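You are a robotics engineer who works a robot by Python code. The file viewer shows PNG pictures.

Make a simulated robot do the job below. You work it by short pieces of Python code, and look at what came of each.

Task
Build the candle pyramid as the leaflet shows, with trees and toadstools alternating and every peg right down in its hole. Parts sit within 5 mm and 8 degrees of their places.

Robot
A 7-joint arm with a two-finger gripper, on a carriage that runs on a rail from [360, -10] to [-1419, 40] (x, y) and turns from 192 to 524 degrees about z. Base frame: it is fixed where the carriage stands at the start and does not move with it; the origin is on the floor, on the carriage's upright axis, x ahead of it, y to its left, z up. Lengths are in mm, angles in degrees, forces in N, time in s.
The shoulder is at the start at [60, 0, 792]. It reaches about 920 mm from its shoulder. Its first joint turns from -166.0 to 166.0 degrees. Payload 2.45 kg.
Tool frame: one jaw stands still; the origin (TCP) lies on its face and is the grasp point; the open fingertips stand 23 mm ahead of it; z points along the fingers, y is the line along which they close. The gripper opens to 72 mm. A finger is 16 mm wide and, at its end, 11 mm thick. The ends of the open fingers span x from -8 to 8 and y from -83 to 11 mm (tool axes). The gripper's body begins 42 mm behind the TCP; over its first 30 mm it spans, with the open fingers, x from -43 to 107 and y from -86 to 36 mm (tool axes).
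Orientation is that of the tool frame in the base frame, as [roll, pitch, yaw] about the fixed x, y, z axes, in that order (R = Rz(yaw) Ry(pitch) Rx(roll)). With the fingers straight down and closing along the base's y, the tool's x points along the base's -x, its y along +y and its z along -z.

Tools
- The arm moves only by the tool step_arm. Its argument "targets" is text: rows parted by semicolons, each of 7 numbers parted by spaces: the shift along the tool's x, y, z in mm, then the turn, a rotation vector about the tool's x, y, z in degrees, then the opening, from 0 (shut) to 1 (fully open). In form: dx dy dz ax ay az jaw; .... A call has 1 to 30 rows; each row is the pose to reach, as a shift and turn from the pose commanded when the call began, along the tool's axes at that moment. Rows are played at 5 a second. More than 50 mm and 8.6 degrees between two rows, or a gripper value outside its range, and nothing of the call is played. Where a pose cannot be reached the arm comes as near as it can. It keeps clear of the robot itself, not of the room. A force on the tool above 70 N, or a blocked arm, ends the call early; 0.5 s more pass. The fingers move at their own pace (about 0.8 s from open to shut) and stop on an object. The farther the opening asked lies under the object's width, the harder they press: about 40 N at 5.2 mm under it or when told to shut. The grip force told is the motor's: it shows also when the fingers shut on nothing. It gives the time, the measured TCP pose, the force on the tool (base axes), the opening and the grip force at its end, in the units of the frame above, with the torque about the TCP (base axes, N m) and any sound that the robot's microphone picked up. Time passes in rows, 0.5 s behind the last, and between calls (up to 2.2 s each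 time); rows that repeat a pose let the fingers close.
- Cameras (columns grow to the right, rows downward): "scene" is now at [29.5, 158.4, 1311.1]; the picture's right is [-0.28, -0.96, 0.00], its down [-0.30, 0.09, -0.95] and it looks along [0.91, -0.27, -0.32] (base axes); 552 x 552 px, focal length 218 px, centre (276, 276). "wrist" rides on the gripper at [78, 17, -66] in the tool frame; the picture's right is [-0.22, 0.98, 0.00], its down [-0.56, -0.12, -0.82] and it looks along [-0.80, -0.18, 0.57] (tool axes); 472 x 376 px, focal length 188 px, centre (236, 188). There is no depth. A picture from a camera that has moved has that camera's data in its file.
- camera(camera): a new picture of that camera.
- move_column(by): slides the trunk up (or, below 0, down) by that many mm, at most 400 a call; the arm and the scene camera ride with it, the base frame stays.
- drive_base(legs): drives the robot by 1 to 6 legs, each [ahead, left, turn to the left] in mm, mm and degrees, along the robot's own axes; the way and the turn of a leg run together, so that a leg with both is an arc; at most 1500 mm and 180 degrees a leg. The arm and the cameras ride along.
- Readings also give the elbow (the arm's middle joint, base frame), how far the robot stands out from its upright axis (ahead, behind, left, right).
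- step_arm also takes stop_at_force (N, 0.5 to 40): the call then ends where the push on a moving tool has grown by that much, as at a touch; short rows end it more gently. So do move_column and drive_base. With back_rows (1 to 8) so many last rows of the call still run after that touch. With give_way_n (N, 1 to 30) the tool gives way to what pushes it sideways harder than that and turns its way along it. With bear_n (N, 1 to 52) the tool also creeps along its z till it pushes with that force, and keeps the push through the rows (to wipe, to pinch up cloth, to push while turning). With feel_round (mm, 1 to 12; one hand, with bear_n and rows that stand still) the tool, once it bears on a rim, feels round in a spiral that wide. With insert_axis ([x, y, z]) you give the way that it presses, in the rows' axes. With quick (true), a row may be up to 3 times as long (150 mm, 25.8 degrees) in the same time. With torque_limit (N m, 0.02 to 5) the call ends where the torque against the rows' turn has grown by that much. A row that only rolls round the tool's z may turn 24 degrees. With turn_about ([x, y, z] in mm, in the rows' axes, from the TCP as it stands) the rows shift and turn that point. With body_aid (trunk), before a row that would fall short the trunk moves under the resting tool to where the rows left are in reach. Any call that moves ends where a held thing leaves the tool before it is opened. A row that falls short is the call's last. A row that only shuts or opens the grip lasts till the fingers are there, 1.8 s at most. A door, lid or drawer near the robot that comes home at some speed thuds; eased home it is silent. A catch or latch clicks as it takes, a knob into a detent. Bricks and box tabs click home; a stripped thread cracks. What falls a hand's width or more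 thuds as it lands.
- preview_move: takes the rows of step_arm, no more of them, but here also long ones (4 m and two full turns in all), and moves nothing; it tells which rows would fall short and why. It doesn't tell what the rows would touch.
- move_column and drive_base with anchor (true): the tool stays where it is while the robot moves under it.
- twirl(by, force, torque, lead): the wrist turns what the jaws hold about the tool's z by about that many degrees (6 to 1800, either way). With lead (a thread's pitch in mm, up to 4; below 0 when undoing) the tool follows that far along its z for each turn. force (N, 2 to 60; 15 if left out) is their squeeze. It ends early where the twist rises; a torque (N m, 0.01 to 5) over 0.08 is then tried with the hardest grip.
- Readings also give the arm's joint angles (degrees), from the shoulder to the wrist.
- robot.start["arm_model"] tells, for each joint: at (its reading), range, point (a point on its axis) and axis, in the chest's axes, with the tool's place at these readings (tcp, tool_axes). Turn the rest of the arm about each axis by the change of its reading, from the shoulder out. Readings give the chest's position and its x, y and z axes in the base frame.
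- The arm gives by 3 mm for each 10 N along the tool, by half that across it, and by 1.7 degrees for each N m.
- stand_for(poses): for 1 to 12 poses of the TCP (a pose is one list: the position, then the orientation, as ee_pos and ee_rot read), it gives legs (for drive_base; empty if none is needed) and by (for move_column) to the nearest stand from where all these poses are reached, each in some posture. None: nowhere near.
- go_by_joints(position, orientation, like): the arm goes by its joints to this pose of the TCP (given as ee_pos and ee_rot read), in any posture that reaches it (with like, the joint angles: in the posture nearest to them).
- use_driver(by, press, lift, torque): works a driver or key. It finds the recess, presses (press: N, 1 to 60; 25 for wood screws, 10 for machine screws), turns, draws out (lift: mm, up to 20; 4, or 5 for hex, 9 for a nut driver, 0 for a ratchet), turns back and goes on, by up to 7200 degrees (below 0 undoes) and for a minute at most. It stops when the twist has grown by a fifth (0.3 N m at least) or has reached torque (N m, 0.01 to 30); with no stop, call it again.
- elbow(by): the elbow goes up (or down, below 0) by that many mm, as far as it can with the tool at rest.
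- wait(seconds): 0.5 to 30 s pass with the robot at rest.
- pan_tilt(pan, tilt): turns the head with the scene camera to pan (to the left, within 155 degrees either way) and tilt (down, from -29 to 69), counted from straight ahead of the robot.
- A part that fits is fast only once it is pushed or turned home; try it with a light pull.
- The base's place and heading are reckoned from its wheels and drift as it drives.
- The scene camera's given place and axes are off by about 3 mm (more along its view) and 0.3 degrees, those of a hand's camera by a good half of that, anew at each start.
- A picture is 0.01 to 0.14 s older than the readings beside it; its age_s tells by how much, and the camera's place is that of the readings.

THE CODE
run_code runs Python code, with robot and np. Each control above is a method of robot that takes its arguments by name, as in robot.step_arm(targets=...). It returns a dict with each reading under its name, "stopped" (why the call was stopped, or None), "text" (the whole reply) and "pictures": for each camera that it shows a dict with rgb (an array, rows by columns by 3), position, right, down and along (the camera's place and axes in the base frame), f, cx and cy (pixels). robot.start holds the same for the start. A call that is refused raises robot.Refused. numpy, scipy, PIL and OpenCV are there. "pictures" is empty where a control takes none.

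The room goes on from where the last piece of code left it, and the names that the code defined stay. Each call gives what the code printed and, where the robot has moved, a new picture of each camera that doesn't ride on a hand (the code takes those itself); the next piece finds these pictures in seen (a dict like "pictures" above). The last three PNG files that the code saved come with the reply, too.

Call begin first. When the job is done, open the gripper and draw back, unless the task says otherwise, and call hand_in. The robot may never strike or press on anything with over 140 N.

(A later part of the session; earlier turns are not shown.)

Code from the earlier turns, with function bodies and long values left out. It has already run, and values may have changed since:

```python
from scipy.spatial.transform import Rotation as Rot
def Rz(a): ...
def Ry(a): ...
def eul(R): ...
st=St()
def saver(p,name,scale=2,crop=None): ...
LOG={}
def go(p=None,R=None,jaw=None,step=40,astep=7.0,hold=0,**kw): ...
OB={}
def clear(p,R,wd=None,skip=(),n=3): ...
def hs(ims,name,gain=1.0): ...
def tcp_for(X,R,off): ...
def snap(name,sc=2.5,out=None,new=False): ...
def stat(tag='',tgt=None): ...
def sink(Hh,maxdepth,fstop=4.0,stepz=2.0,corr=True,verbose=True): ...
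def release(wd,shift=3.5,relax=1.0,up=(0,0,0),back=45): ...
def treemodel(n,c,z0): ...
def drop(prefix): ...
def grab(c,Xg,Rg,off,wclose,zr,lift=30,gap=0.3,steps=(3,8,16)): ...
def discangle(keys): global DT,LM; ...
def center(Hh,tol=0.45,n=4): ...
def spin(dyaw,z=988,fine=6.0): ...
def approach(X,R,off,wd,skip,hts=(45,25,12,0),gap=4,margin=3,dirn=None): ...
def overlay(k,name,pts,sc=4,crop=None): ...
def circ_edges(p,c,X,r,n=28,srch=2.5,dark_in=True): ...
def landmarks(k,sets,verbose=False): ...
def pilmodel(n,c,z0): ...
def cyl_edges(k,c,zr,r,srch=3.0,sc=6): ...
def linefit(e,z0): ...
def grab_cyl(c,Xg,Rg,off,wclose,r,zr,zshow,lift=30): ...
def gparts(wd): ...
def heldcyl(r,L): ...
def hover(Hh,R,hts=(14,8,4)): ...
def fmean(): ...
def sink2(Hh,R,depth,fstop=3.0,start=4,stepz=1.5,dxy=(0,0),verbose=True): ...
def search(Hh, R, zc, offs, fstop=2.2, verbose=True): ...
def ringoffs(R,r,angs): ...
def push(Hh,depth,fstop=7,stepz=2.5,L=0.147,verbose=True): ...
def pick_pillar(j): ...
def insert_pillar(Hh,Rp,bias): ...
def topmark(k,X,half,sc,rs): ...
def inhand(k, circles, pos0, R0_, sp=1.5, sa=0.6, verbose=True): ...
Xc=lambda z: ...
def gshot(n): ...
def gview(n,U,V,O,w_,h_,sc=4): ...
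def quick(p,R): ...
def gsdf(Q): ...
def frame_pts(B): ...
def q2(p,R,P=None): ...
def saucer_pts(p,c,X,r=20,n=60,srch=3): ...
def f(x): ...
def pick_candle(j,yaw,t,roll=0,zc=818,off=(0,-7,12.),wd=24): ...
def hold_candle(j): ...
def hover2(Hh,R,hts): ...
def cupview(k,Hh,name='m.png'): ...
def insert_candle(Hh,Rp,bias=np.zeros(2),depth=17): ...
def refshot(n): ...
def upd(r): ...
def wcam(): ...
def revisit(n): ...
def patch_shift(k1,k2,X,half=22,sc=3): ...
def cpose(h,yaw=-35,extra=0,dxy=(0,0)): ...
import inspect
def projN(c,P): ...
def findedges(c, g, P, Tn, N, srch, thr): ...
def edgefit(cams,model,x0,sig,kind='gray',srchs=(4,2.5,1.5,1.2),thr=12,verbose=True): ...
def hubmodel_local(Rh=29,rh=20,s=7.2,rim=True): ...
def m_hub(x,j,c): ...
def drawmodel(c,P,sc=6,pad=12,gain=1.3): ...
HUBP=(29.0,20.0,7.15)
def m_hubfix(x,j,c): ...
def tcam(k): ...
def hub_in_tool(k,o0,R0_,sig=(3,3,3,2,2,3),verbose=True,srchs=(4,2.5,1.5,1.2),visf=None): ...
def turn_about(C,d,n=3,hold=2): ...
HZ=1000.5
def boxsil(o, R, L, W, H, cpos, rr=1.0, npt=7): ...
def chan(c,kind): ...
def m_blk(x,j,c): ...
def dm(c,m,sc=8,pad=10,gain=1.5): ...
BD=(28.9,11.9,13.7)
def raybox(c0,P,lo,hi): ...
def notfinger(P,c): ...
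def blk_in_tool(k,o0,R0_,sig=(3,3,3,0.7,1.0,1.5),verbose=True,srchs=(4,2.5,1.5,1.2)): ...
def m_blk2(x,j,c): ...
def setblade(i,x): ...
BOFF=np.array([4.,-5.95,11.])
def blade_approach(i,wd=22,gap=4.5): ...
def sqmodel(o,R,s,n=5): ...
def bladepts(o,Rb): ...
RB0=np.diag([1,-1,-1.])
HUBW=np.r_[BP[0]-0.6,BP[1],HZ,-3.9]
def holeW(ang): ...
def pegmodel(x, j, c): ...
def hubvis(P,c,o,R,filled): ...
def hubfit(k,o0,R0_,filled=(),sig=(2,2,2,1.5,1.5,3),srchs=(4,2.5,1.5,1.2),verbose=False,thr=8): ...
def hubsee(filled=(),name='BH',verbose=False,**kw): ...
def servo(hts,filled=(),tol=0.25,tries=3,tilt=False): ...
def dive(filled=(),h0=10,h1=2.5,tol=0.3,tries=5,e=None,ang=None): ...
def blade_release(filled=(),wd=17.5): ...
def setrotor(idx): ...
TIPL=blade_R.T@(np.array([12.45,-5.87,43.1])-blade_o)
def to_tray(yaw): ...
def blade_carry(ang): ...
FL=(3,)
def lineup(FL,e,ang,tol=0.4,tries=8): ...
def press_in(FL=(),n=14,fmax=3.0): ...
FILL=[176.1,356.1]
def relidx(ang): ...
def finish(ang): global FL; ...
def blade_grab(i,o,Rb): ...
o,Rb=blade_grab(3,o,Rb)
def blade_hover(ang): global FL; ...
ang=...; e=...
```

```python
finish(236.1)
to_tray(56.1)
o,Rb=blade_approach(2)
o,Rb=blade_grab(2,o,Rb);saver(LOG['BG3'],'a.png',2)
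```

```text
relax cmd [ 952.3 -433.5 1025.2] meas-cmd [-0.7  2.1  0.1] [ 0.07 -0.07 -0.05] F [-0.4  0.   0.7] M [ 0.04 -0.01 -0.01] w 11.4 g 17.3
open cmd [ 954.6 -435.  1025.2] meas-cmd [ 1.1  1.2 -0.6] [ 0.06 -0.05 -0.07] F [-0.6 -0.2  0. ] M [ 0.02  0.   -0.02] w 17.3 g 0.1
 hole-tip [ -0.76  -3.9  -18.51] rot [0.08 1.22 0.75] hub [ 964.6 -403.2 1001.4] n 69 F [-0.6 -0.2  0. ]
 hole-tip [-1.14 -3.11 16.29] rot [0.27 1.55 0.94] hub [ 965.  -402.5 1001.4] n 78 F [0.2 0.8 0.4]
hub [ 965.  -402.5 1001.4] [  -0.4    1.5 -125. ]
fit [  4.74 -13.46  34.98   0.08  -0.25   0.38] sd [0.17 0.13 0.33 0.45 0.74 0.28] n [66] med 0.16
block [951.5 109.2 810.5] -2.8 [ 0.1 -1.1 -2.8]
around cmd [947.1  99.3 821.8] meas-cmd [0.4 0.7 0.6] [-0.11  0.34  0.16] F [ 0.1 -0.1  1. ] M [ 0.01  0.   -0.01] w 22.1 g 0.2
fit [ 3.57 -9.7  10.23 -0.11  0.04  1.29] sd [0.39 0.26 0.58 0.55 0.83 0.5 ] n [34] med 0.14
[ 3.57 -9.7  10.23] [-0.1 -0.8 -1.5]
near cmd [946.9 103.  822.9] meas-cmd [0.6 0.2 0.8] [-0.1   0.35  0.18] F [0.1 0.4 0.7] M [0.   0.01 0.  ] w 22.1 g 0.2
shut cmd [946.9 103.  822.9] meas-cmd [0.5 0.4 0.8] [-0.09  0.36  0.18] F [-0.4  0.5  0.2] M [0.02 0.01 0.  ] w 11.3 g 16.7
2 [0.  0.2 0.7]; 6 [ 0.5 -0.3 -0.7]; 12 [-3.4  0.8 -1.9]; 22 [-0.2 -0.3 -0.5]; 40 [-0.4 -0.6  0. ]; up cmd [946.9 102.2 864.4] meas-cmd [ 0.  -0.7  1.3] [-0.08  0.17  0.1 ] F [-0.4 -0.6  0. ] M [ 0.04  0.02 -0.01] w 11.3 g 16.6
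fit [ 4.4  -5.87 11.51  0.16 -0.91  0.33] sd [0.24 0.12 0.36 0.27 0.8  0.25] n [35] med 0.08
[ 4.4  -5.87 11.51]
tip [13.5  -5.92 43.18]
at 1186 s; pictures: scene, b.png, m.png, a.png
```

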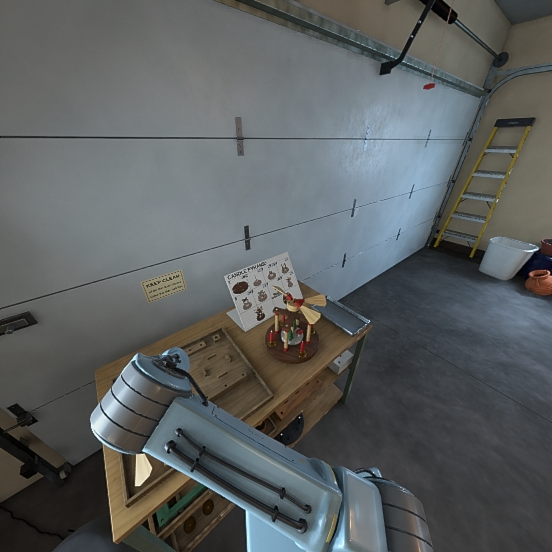

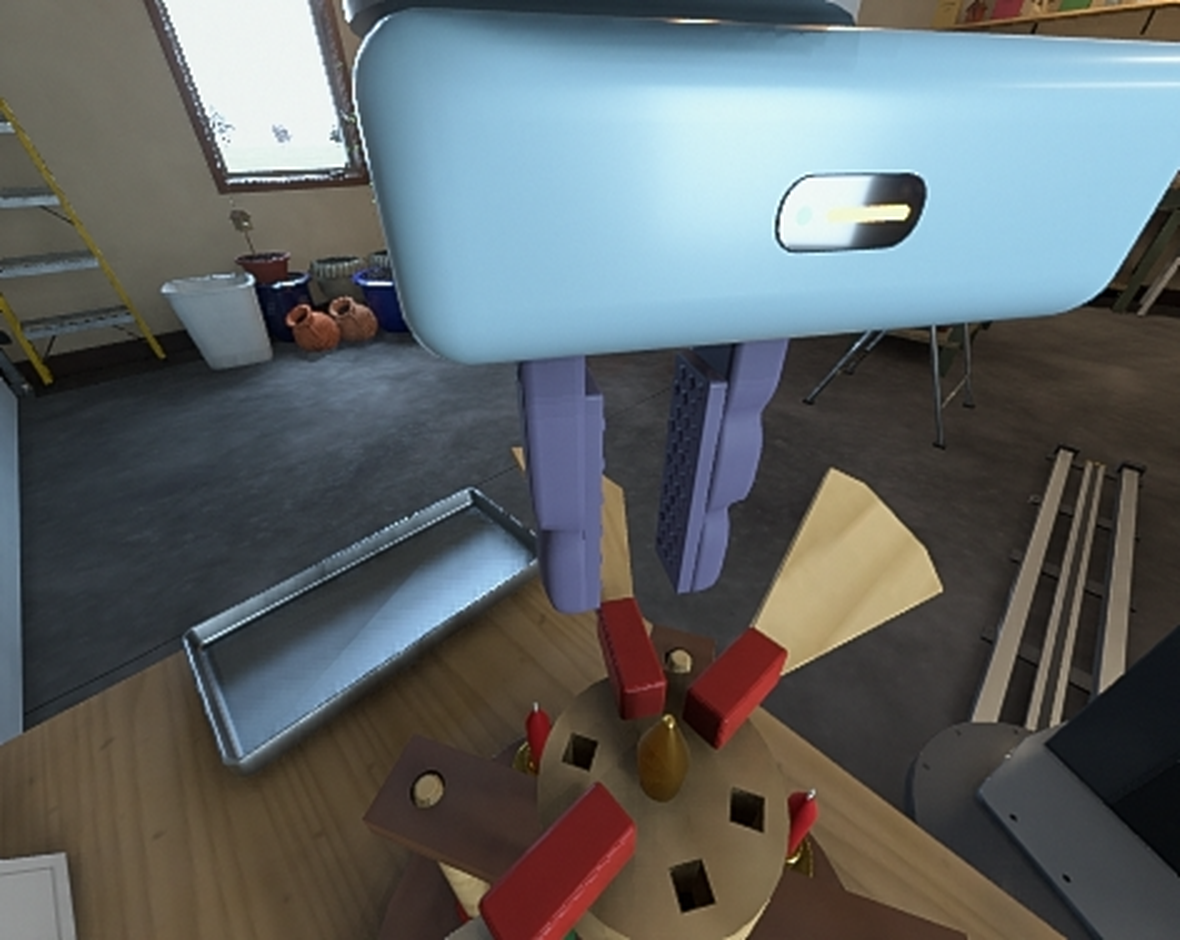

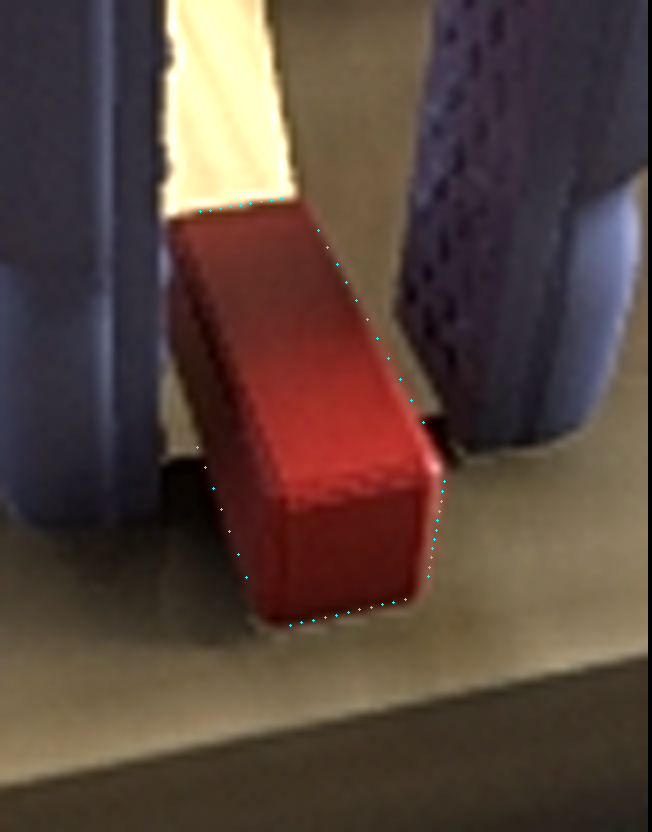

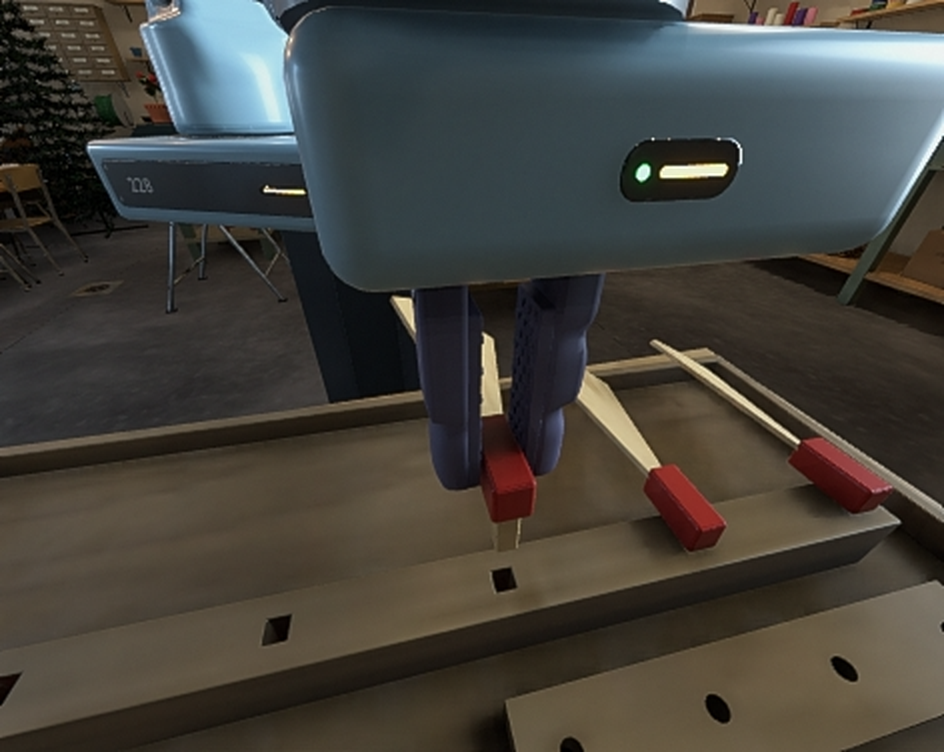

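```python
e,ang=blade_hover(415.5)
e,ang=lineup(FL,e,ang)
if np.abs(e[:2]).max()<0.6: e,ang=press_in(FL,fmax=2.5)
hs([dm(tcam('BH'),st.hm,6,35,1.3)],'m.png')
```

```text
fit [13.59 -5.89 43.21  6.96 -0.  ] sd [0.2  0.09 0.37 0.04 0.01] n [26] med 0.12
hover cmd [ 979.8 -371.3 1075.6] meas-cmd [ 0.1 -0.3 -0.8] [-0.01  0.07  0.04] F [-0.3  1.   0.1] M [ 0.    0.02 -0.01] w 11.3 g 16.8
[   4.1   51.1   10.1   55.2  -34.2   88.5 -107.3]
FL (2, 5, 3)
fit [32.2  -5.94 74.74 -0.46 -0.17  0.02] sd [0.07 0.07 0.18 0.62 0.41 0.23] n [70] med 0.09
 hole-tip [-1.38 -0.23 30.94] rot [ 0.17 -1.72  0.52] hub [ 966.4 -401.2 1000.9] n 78 F [-0.3  1.   0.1]
 hole-tip [-0.31  1.35 11.06] rot [ 0.31 -1.91  0.1 ] hub [ 965.4 -400.1 1001.8] n 71 F [-0.6  0.3  0.4]
 hole-tip [-1.05 -0.04  5.66] rot [ 1.02 -1.88  0.38] hub [ 966.  -399.2  999.9] n 66 F [-0.1 -0.2 -0.2]
 hole-tip [-0.65  0.07  2.94] rot [ 0.56 -1.42  0.17] hub [ 966.1 -399.  1000.9] n 66 F [0.5 0.2 0. ]
 hole-tip [-0.57 -1.02  3.9 ] rot [ 0.91 -1.82  0.34] hub [ 967.1 -399.2 1000.7] n 63 F [ 0.9 -0.7 -0.8]
 hole-tip [0.3  0.17 3.88] rot [ 0.78 -1.79  0.22] hub [ 966.5 -399.3 1000.6] n 66 F [0.3 0.3 0.9]
 hole-tip [-0.64 -0.03  1.54] rot [ 1.54 -2.17  0.48] hub [ 967.1 -398.6 1000.8] n 60 F [ 0.9 -0.9 -0.8]
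 hole-tip [-0.66 -0.03 -0.5 ] rot [ 1.69 -1.72  0.69] hub [ 967.1 -398.6 1001. ] n 60 F [0.  0.1 0.5]
 hole-tip [-0.1   0.07 -1.89] rot [ 1.15 -1.89  0.48] hub [ 966.8 -399.  1000.4] n 60 F [0.3 0.4 0.4]
 hole-tip [ 0.16  0.16 -4.38] rot [ 0.78 -1.54  0.46] hub [ 966.5 -399.2 1001. ] n 60 F [-0.1  0.7 -0.6]
 hole-tip [ 0.26  0.2  -7.11] rot [ 0.98 -2.09  0.33] hub [ 966.5 -399.3 1001.5] n 60 F [0.1 0.5 0.6]
 hole-tip [  0.38   0.24 -10.46] rot [ 2.47 -3.77  0.42] hub [ 966.4 -399.3 1002.3] n 60 F [ 0.5 -0.6  0. ]
at 1212 s; pictures: scene, a.png, m.png
```

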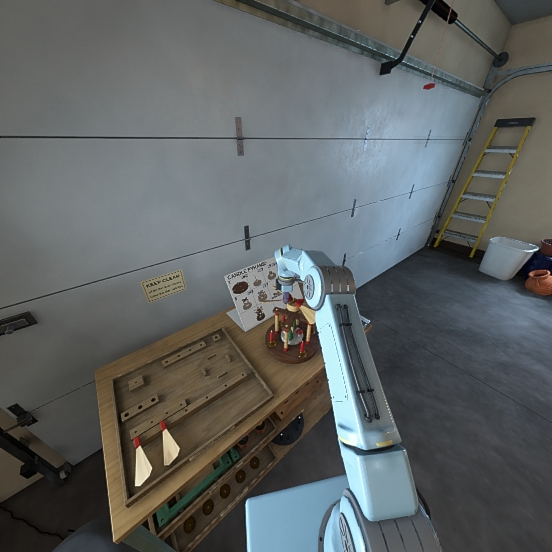

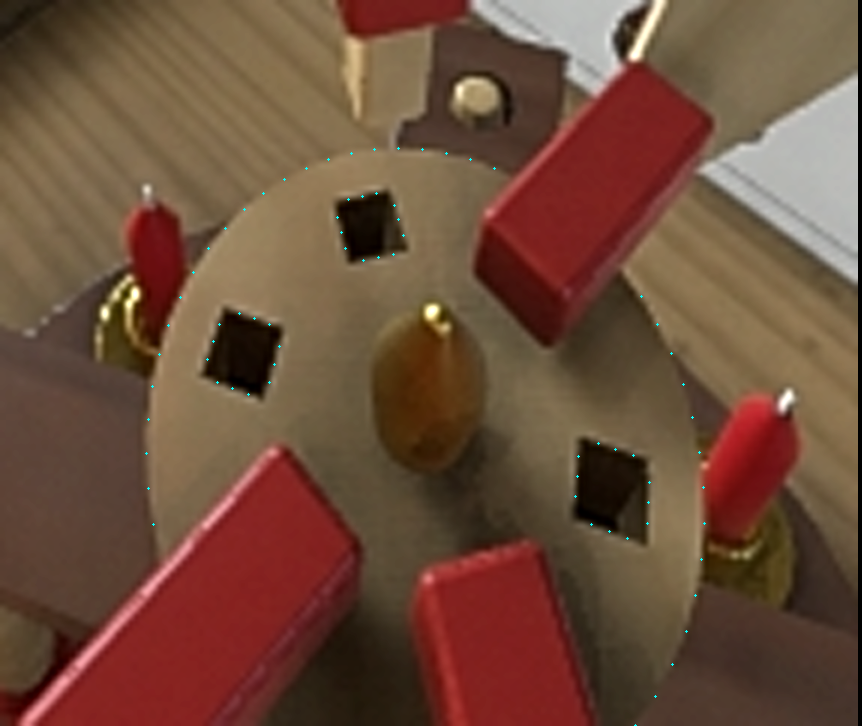

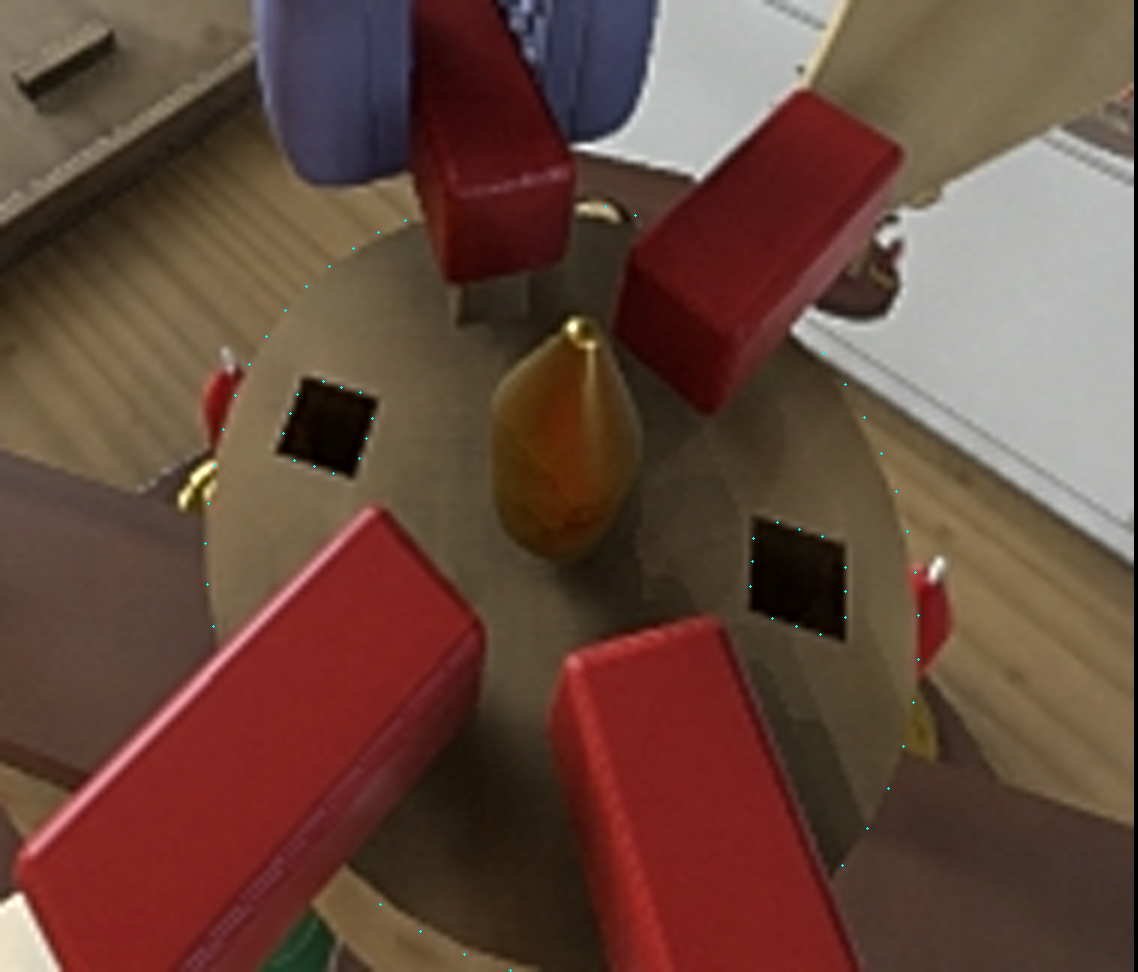

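```python
def blocks_in_hub(k,o,R,idx,r=29.0,z=14.0,verbose=True):
    c=tcam(k);out=[]
    for i in idx:
        def m(x,j,c):
            Rk=R@Rz(60*i);Rb=Rk@Rz(180+x[3])@Ry(x[4])
            P,T_,N,V,_=boxsil(o+Rk@x[:3],Rb,*BD,c['position'],npt=9);return P,T_,N,V&notfinger(P,c)
        out.append(edgefit([c],m,[r,0,z,0,0],[1.5,0.5,2,3,1.5],kind='red',srchs=(4,2.5,1.5,1.2),thr=6,verbose=verbose))
    return out
def seek(k,hp,hR,FL):
    p=LOG[k];return hubfit(k,p['cR'].T@(hp-p['cp']),p['cR'].T@hR,FL,srchs=(6,4,2.5,1.5,1.2))
o_,R_,m=seek('BR2',np.r_[965.3,-401,1000.7],Rz(176.1)@Ry(1.8),(0,));blocks_in_hub('BR2',o_,R_,(0,))
o_,R_,m=seek('BR1',np.r_[965.,-402.5,1001.4],Rz(235)@Ry(1.5),(0,5,2));blocks_in_hub('BR1',o_,R_,(0,5,2))
o_,R_,m=seek('BH0',np.r_[966.4,-401.2,1000.9],Rz(55)@Ry(-1.6),(3,5,2));blocks_in_hub('BH0',o_,R_,(3,5,2));
```

```text
fit [28.69 -0.13 14.3  -0.11  0.36] sd [0.6  0.16 0.74 0.38 1.37] n [36] med 0.07
fit [29.08 -0.26 13.92  0.28 -0.35] sd [0.23 0.14 0.5  0.42 1.09] n [37] med 0.07
fit [30.84  0.41 11.9   0.19 -0.02] sd [0.45 0.15 0.58 0.33 1.14] n [38] med 0.13
fit [29.65  1.13 15.12  3.73 -0.94] sd [0.09 0.07 0.23 0.33 0.59] n [39] med 0.14
fit [28.26  0.26 10.6  -1.05  1.36] sd [0.24 0.24 1.2  0.8  1.1 ] n [22] med 0.1
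fit [29.49  0.32 13.89 -0.42 -0.46] sd [0.22 0.09 0.44 0.26 1.15] n [47] med 0.07
fit [29.42  0.03 14.22 -0.09  0.44] sd [0.2  0.19 0.95 0.4  1.01] n [30] med 0.09
at 1212 s; pictures: none, as the robot has not moved
```

```python
_src=inspect.getsource(edgefit).replace("G=[chan(c,kind) for c in cams]","G=[chan(c,kind if isinstance(kind,str) else kind[j]) for j,c in enumerate(cams)]")
exec(_src)
def hubfit(k,o0,R0_,filled=(),sig=(2,2,2,1.2,1.2,3),srchs=(4,2.5,1.5,1.2),verbose=False,thr=7):
    P0,T0,N0=hubmodel_local(*HUBP);c=tcam(k)
    def m(x,j,c):
        R=R0_@Rot.from_rotvec(np.radians(x[3:6])).as_matrix()
        if j==0:
            P=P0@R.T+x[:3]
            return P,T0@R.T,N0@R.T,hubvis(P,c,x[:3],R,filled)
        L=[]
        for i in filled:
            Rk=R@Rz(60*i);P,T_,N,V,_=boxsil(x[:3]+Rk@[29.2,0,14.0],Rk@Rz(180),*BD,c['position'],npt=4)
            L.append((P,T_,N,V&hubvis(P,c,x[:3],R,[f for f in filled if f!=i])))
        return [np.concatenate([l[q] for l in L]) for q in range(4)]
    n=2 if len(filled) else 1
    x=edgefit([c]*n,m,np.r_[o0,0,0,0],sig,kind=['gray','red'],verbose=verbose,srchs=srchs,thr=thr)
    mm=[m(x,j,c) for j in range(n)]
    return x[:3],R0_@Rot.from_rotvec(np.radians(x[3:6])).as_matrix(),[np.concatenate([l[q] for l in mm]) for q in range(4)]
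st.hubR=Rz(eul(st.hubR)[2])@Ry(-1.5)
e,ang=hubsee(FL,verbose=True);e,ang=hubsee(FL,verbose=True)
a=dm(tcam('BH'),st.hm,4,15,1.3)
if abs(ang).max()<2.6 and np.abs(e[:2]).max()<0.8: e,ang=press_in(FL,fmax=2.5)
hs([a,dm(tcam('BH'),st.hm,4,15,1.3)],'m.png')
```

```text
fit [33.87 -5.58 34.27 -0.25  0.27  0.37] sd [0.06 0.04 0.12 0.16 0.16 0.07] n [37, 44] med 0.19
 hole-tip [ 0.29  0.31 -9.38] rot [ 0.33 -1.28 -0.02] hub [ 966.5 -399.3 1002.1] n 125 F [ 0.5 -0.6  0. ]
fit [33.87 -5.58 34.27 -0.01  0.01  0.  ] sd [0.06 0.04 0.12 0.16 0.16 0.07] n [37, 44] med 0.19
 hole-tip [ 0.29  0.31 -9.38] rot [ 0.33 -1.27 -0.02] hub [ 966.5 -399.3 1002.1] n 125 F [ 0.5 -0.6  0. ]
 hole-tip [  0.2    0.23 -11.27] rot [ 0.3  -0.85  0.02] hub [ 966.6 -399.3 1002.1] n 124 F [-0.8  0.   0.3]
 hole-tip [  0.14   0.24 -12.11] rot [ 0.37 -0.73  0.05] hub [ 966.6 -399.2 1001. ] n 124 F [-0.5  1.  -0.2]
 hole-tip [  0.06   0.28 -14.02] rot [ 0.3  -0.27  0.03] hub [ 966.6 -399.1 1001.1] n 124 F [-0.8  0.3  0.2]
 hole-tip [  0.14   0.32 -15.49] rot [ 0.38  0.19 -0.08] hub [ 966.6 -399.2 1000.7] n 124 F [-0.1 -0.6 -0.2]
 hole-tip [ -0.11   0.3  -17.44] rot [ 0.33  0.32 -0.04] hub [ 966.7 -399.  1000.7] n 122 F [-0.4 -0.5  0.2]
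 hole-tip [ -0.01   0.36 -17.73] rot [ 0.19  1.91 -0.05] hub [ 966.6 -399.   999.5] n 121 F [0.8 0.  5.4]
at 1216 s; pictures: scene, m.png
```

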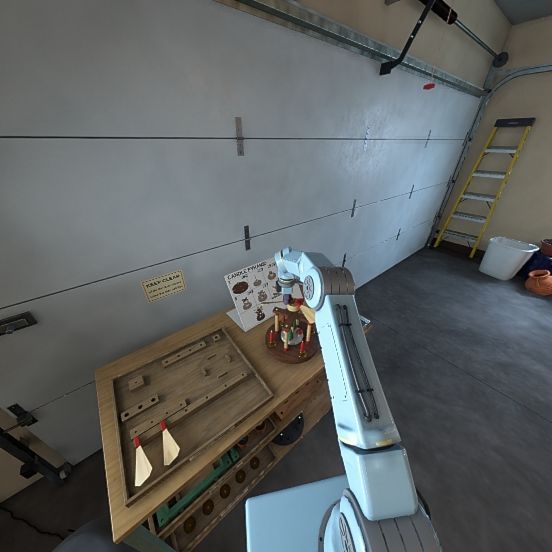

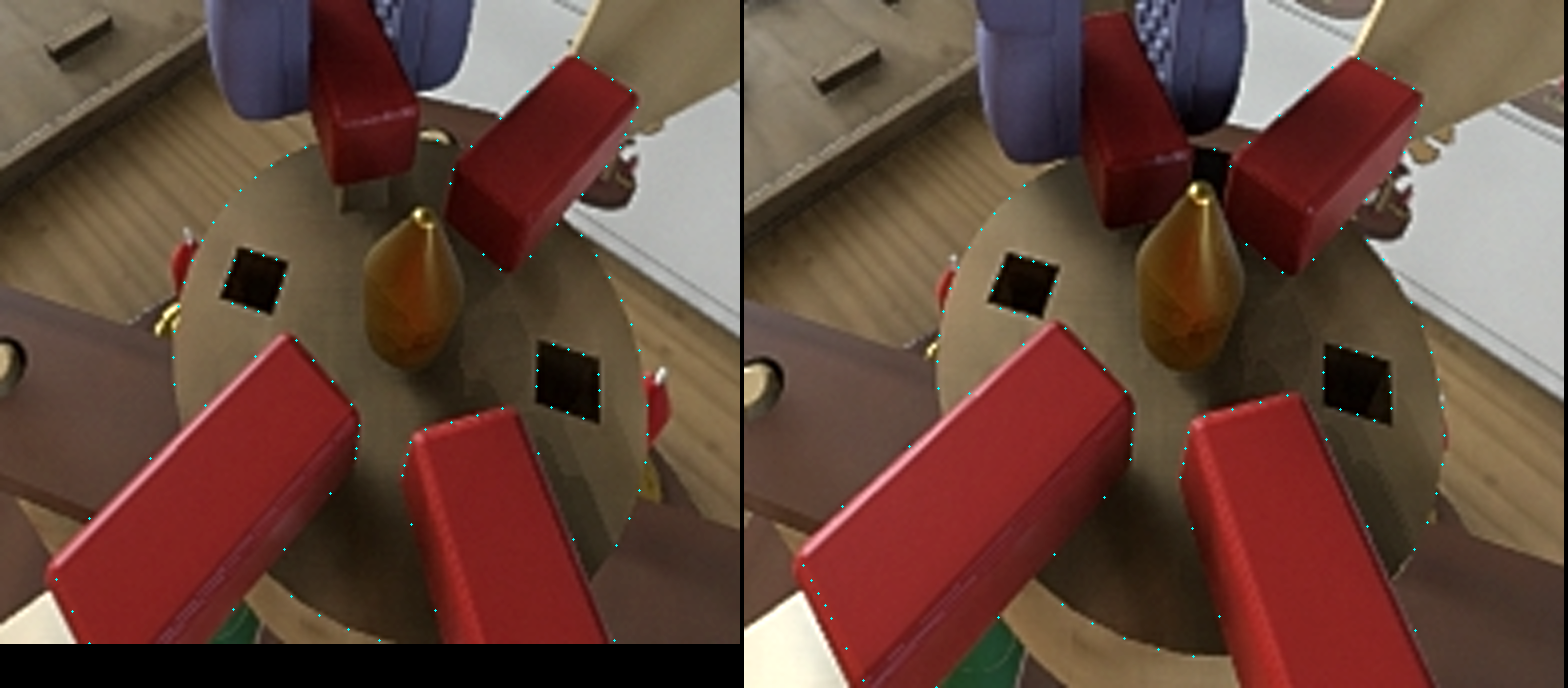

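```python
finish(415.5)
to_tray(235.5)
o,Rb=blade_approach(1);print(st.q)
o,Rb=blade_grab(1,o,Rb);saver(LOG['BG3'],'a.png',2)
```

```text
relax cmd [ 981.4 -368.3 1026.9] meas-cmd [-0.6 -2.5 -0.1] [-0.02  0.03  0.06] F [-0.7 -0.1 -0.3] M [ 0.   -0.01 -0.02] w 11.3 g 16.9
open cmd [ 979.2 -366.8 1026.9] meas-cmd [-0.5 -2.7 -0.2] [-0.01  0.05  0.03] F [-0.7  0.  -0.8] M [-0.01 -0.02  0.01] w 17.2 g 0.0
 hole-tip [  0.05  -2.99 -17.61] rot [0.4  0.35 0.44] hub [ 967.  -399.4 1001.5] n 127 F [-0.7  0.  -0.8]
 hole-tip [-1.28 -2.82 18.07] rot [0.97 0.18 0.47] hub [ 966.7 -400.3 1001.1] n 152 F [-0.2 -0.1  0.4]
hub [ 966.7 -400.3 1001.1] [-0.9  0.2 54.6]
fit [  4.03 -10.75  32.34  -0.02  -0.51   0.62] sd [0.2  0.14 0.35 0.46 0.75 0.37] n [52] med 0.15
block [955.5 181.5 811.1] -2.6 [-0.  -1.3 -2.6]
around cmd [951.4 171.7 821.9] meas-cmd [ 0.8  0.9 -0.4] [-0.1  -0.07 -0.06] F [ 0.6 -0.2 -0.3] M [ 0.    0.01 -0.02] w 22.2 g 0.1
fit [  2.58 -10.62  10.41  -0.2    0.05   1.38] sd [0.3  0.21 0.44 0.52 0.73 0.59] n [34] med 0.19
[  2.58 -10.62  10.41] [-0.2 -0.7 -1.2]
[-71.5  65.7 -33.6  85.8  33.9  50.5 157.6]
near cmd [950.2 176.4 822.8] meas-cmd [-0.6  0.3 -0.5] [-0.07 -0.01 -0.08] F [-0.2  0.8  0.7] M [ 0.01 -0.01 -0.04] w 22.2 g 0.1
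shut cmd [950.2 176.4 822.8] meas-cmd [-0.4  0.5 -0.6] [ 0.51 -0.11  0.4 ] F [0.6 0.5 0.7] M [ 0.    0.05 -0.01] w 11.2 g 20.9
2 [-0.1 -0.3 -0.2]; 6 [ 0.2  0.1 -0.1]; 12 [ 0.1 -1.1 -0.6]; 22 [0.9 0.3 0. ]; 40 [-0.4 -0.2  0.3]; up cmd [950.1 177.1 863.2] meas-cmd [-0.   0.7  0.4] [ 0.24 -0.04  0.23] F [-0.4 -0.2  0.3] M [-0.04  0.    0.01] w 11.2 g 20.0
fit [ 5.93 -5.89 10.37  0.   -0.4   0.3 ] sd [0.23 0.12 0.35 0.27 0.81 0.25] n [36] med 0.11
[ 5.93 -5.89 10.37]
tip [14.74 -5.84 42.12]
at 1247 s; pictures: scene, b.png, m.png, a.png
```

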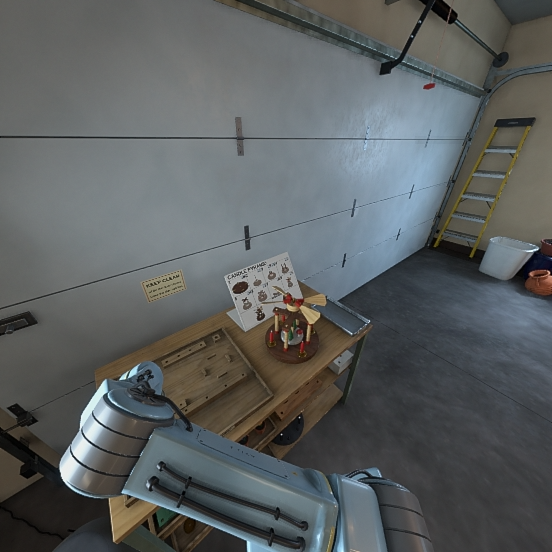

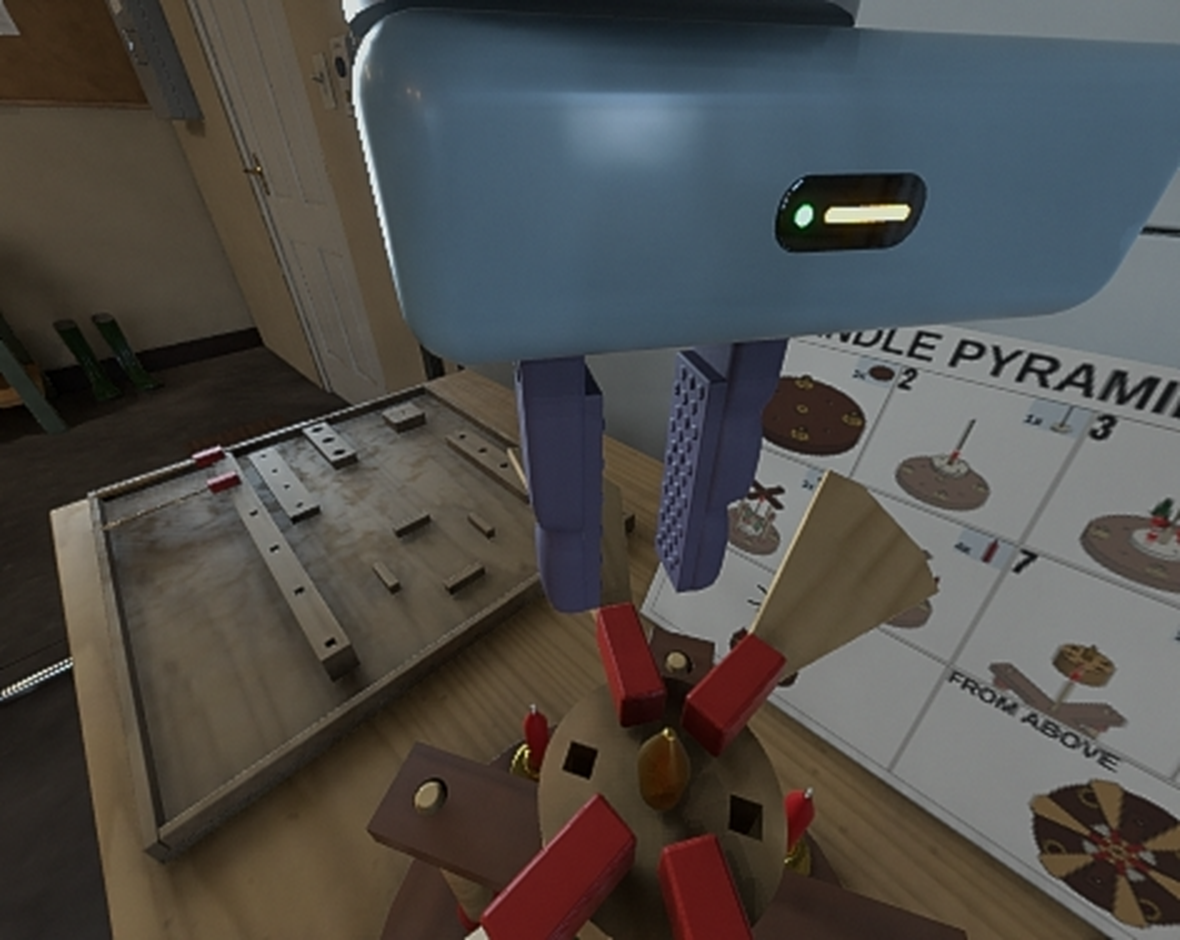

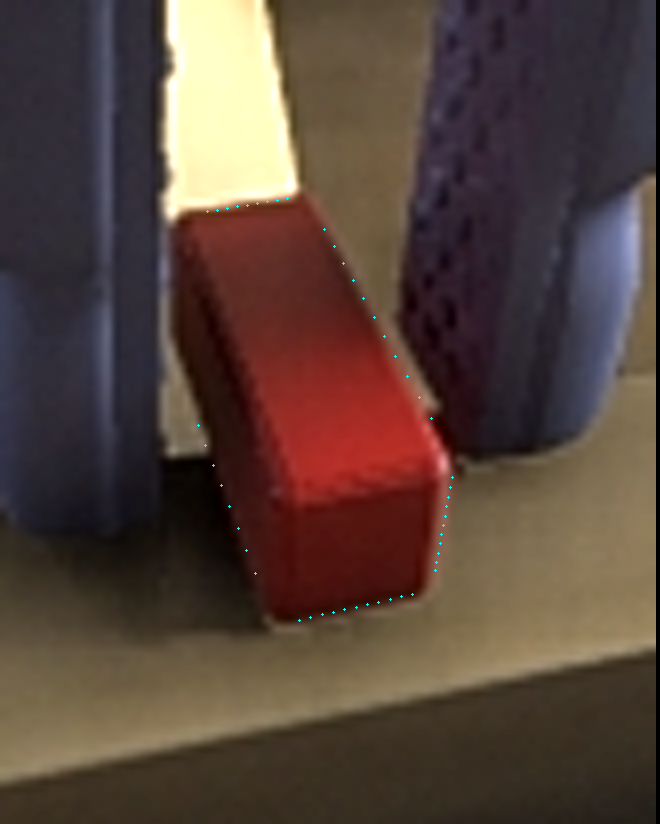

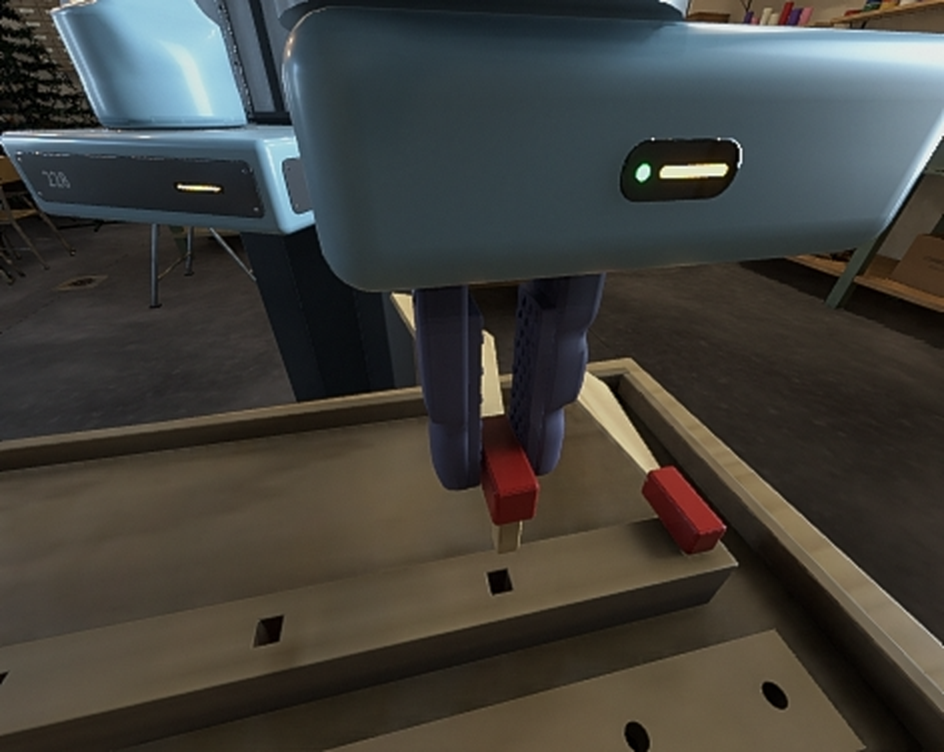

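```python
e,ang=blade_hover(294.8)
print('clear at seat',clear(tcp_for(holeW(294.8)-[0,0,17.5],st.cR,st.tip),st.cR,n=8,skip=('HUB',)))
e,ang=lineup(FL,e,ang)
if np.abs(e[:2]).max()<0.6: e,ang=press_in(FL,fmax=2.5)
hs([dm(tcam('BH'),st.hm,5,15,1.3)],'m.png')
```

```text
fit [14.83 -5.74 42.04  6.98 -0.  ] sd [0.2  0.09 0.37 0.04 0.01] n [26] med 0.13
hover cmd [ 986.3 -430.8 1075.7] meas-cmd [ 0.3 -0.4  0.1] [-0.1  -0.01  0.04] F [-0.1 -0.5 -0.5] M [-0.01  0.   -0.05] w 11.1 g 19.9
[  0.   60.4 -13.4  36.  -20.  101.5  -4.4]
FL (4, 1, 5, 2)
fit [36.17 -4.58 74.53 -0.75  0.37  0.09] sd [0.06 0.05 0.17 0.28 0.22 0.08] n [24, 75] med 0.26
 hole-tip [ 1.34  1.11 32.35] rot [ 0.48 -0.41  0.16] hub [ 967.  -400.  1001.1] n 154 F [-0.1 -0.5 -0.5]
clear at seat [(3.4, 'held', 'RBb5'), (4.8, 'held', 'RBb3'), (7.6, 'held', 'HUBtip'), (7.9, 'fix', 'RBb5'), (10.3, 'mov', 'RBb3'), (14.0, 'held', 'shaft'), (16.1, 'fix', 'RBa5'), (18.2, 'mov', 'RBb5')]
 hole-tip [ 0.52 -0.26 12.86] rot [ 0.01 -0.81  0.02] hub [ 966.5 -399.7 1000.1] n 145 F [-0.2 -0.5 -0.1]
 hole-tip [0.81 0.35 4.31] rot [-0.09 -0.41  0.1 ] hub [ 966.5 -398.8  999.8] n 140 F [-0.5  0.8  0.4]
 hole-tip [-0.22 -0.69  4.09] rot [ 0.31 -0.57  0.09] hub [ 966.  -399.6  999.4] n 133 F [ 0.3  0.1 -0.6]
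 hole-tip [-1.3 -0.4  4.4] rot [ 0.18 -0.58  0.16] hub [ 966.4 -400.8  998.8] n 134 F [ 0.  -0.3  0.3]
 hole-tip [-0.62  0.99  3.43] rot [ 0.98 -0.54  0.21] hub [ 967.5 -400.5  999.2] n 137 F [-1.   0.9 -0.9]
 hole-tip [-0.16 -0.32  4.59] rot [ 0.3  -0.21  0.17] hub [ 966.9 -400.8  998.5] n 134 F [ 0.5 -0.4  1.4]
 hole-tip [-0.24 -0.38  0.83] rot [ 1.03 -0.74  0.16] hub [ 966.9 -400.9 1000.1] n 131 F [-0.5 -0.4  0.4]
 hole-tip [ 0.66 -0.64 -0.65] rot [ 0.13 -0.08  0.02] hub [ 966.2 -400.2  999.8] n 132 F [ 0.7 -0.1 -0.2]
 hole-tip [ 0.04  0.01 -3.29] rot [ 0.87  0.09 -0.15] hub [ 967.  -400.5 1000.5] n 128 F [-1.2 -0.1  0.3]
 hole-tip [-0.09 -0.1  -4.57] rot [ 1.72 -0.53 -0.05] hub [ 967.  -400.6  999.6] n 129 F [-0.1 -0.5  0. ]
 hole-tip [ 0.01  0.09 -6.82] rot [ 0.08 -0.32 -0.46] hub [ 967.  -400.5  999.9] n 127 F [ 0.  -0.2 -0.9]
 hole-tip [-0.03 -0.02 -9.71] rot [ 1.01 -0.67 -0.33] hub [ 967.  -400.6 1000.7] n 127 F [-0.5 -0.1 -0.3]
 hole-tip [ -0.01   0.06 -10.55] rot [ 0.75  0.11 -0.34] hub [ 967.  -400.5  999.8] n 127 F [0.  0.2 0. ]
 hole-tip [ -0.07   0.02 -13.04] rot [ 1.29 -0.71 -0.31] hub [ 967.  -400.6 1000. ] n 127 F [ 0.  -0.4 -0.2]
 hole-tip [ -0.06   0.01 -15.11] rot [ 0.99 -0.73 -0.35] hub [ 967.  -400.6 1000. ] n 125 F [-0.2 -0.3 -0.4]
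 hole-tip [  0.22   0.23 -16.87] rot [ 0.69 -0.05 -0.15] hub [ 967.1 -400.2 1000. ] n 123 F [-0.9 -0.6  1.3]
 hole-tip [  0.23   0.25 -18.  ] rot [ 0.4   0.2  -0.06] hub [ 967.2 -400.2  999.2] n 123 F [ 1.4 -0.7  0.2]
 hole-tip [  0.17   0.12 -18.38] rot [0.02 1.31 0.23] hub [ 967.2 -400.3  998. ] n 121 F [-0.1 -0.1  4.5]
at 1274 s; pictures: scene, a.png, m.png
```

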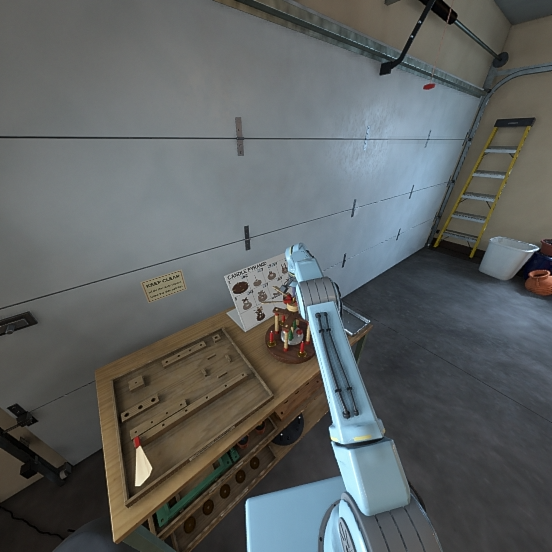

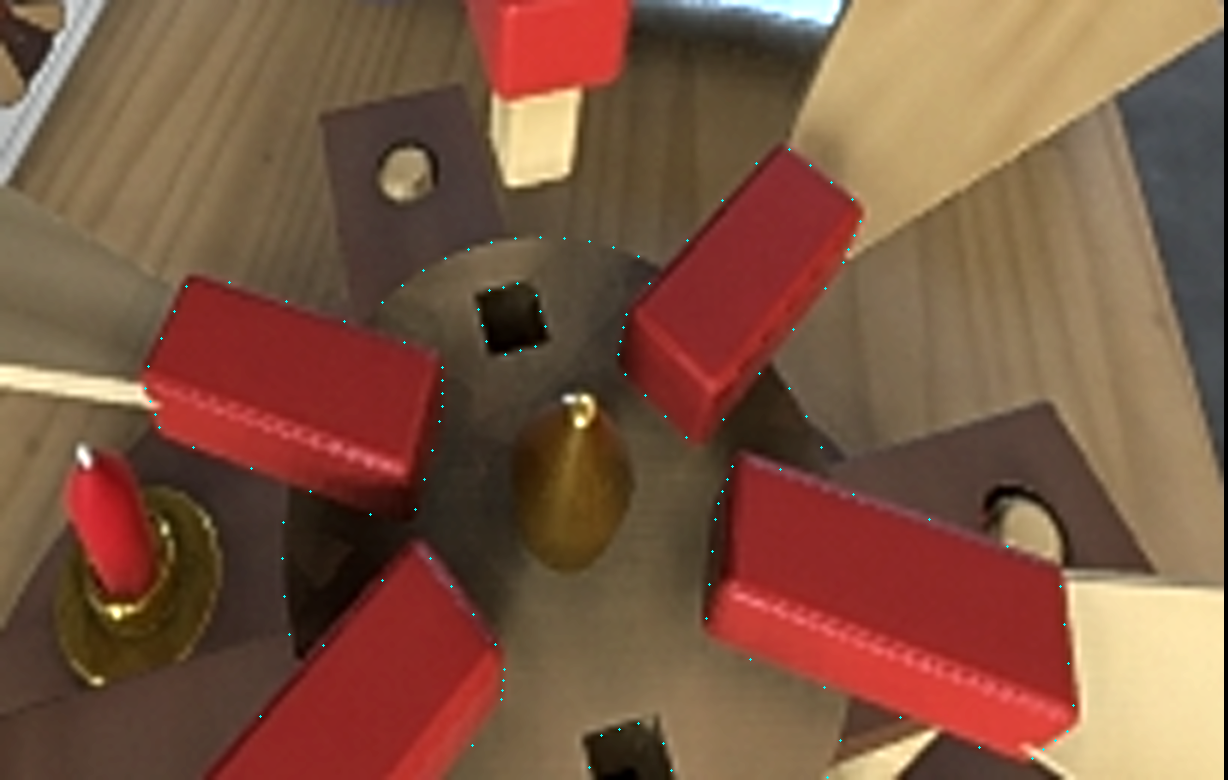

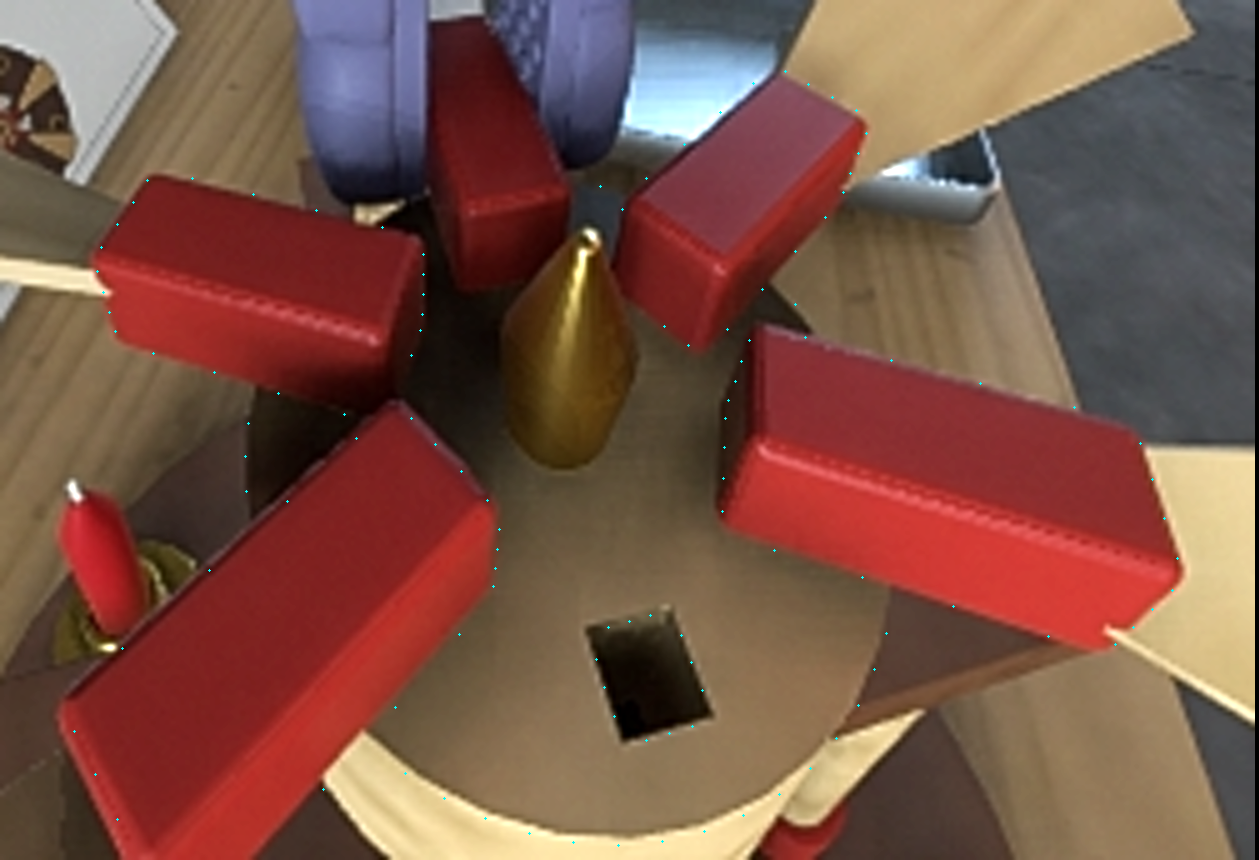

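```python
finish(294.8)
to_tray(114.8)
o,Rb=blade_approach(0);print(st.q)
o,Rb=blade_grab(0,o,Rb);saver(LOG['BG3'],'a.png',2)
```

```text
relax cmd [ 986.9 -429.6 1023.9] meas-cmd [-1.7 -0.9  0.7] [-0.12  0.01  0.05] F [-0.4  0.   0.2] M [-0.04 -0.01 -0.02] w 11.1 g 20.3
open cmd [ 989.4 -428.5 1023.9] meas-cmd [-1.1 -1.1  1.9] [-0.1   0.01  0.07] F [ 0.  -0.2  0.5] M [0.   0.02 0.  ] w 17.1 g 0.1
 hole-tip [ -0.24  -2.53 -17.22] rot [0.31 1.59 0.9 ] hub [ 967.6 -400.5  999.5] n 127 F [ 0.  -0.2  0.5]
 hole-tip [-0.21 -2.35 18.82] rot [0.07 1.52 0.96] hub [ 966.2 -401.8  999.8] n 152 F [-0.6 -0.1 -0.4]
hub [ 966.2 -401.8  999.8] [ -0.2   1.3 -66.1]
fit [  4.12 -11.59  31.04   0.05  -0.02   0.8 ] sd [0.19 0.14 0.35 0.48 0.75 0.38] n [55] med 0.22
block [960.1 255.5 811.6] -2.4 [ 0.  -0.8 -2.4]
around cmd [955.4 245.9 822.8] meas-cmd [-0.4  1.5  0.4] [-0.25  0.05  0.01] F [ 0.7  0.4 -0.9] M [-0.01  0.01  0.02] w 22.5 g 0.2
fit [ 4.29 -9.22 11.19  0.36  0.31  1.55] sd [0.37 0.25 0.56 0.54 0.83 0.47] n [36] med 0.15
[ 4.29 -9.22 11.19] [ 0.3 -0.5 -0.9]
[-79.3  71.  -40.7  76.   34.8  60.8 162.2]
near cmd [955.8 249.1 822.9] meas-cmd [0.1 0.4 0.4] [-0.25  0.04  0.02] F [-0.5 -0.6  0.2] M [0.01 0.   0.01] w 22.5 g 0.0
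shut cmd [955.8 249.1 822.9] meas-cmd [0.2 1.3 1.2] [ 0.25 -0.23  0.03] F [1.  1.1 1.9] M [ 0.04 -0.05  0.02] w 10.9 g 21.2
2 [-0.6  0.6 -0.2]; 6 [-0.6  4.5 -0.8]; 12 [ 0.8  2.8 -1.1]; 22 [ 0.  -0.3 -0.3]; 40 [-0.2  0.7  0.9]; up cmd [956.2 249.7 862.7] meas-cmd [ 0.3  0.5 -0.2] [ 0.   -0.01  0.  ] F [-0.2  0.7  0.9] M [0.   0.01 0.02] w 10.9 g 20.4
fit [ 4.33 -5.9  11.36  0.23 -0.65  0.49] sd [0.25 0.13 0.38 0.27 0.79 0.25] n [33] med 0.14
[ 4.33 -5.9  11.36]
tip [13.28 -6.01 43.07]
at 1301 s; pictures: scene, b.png, m.png, a.png
```

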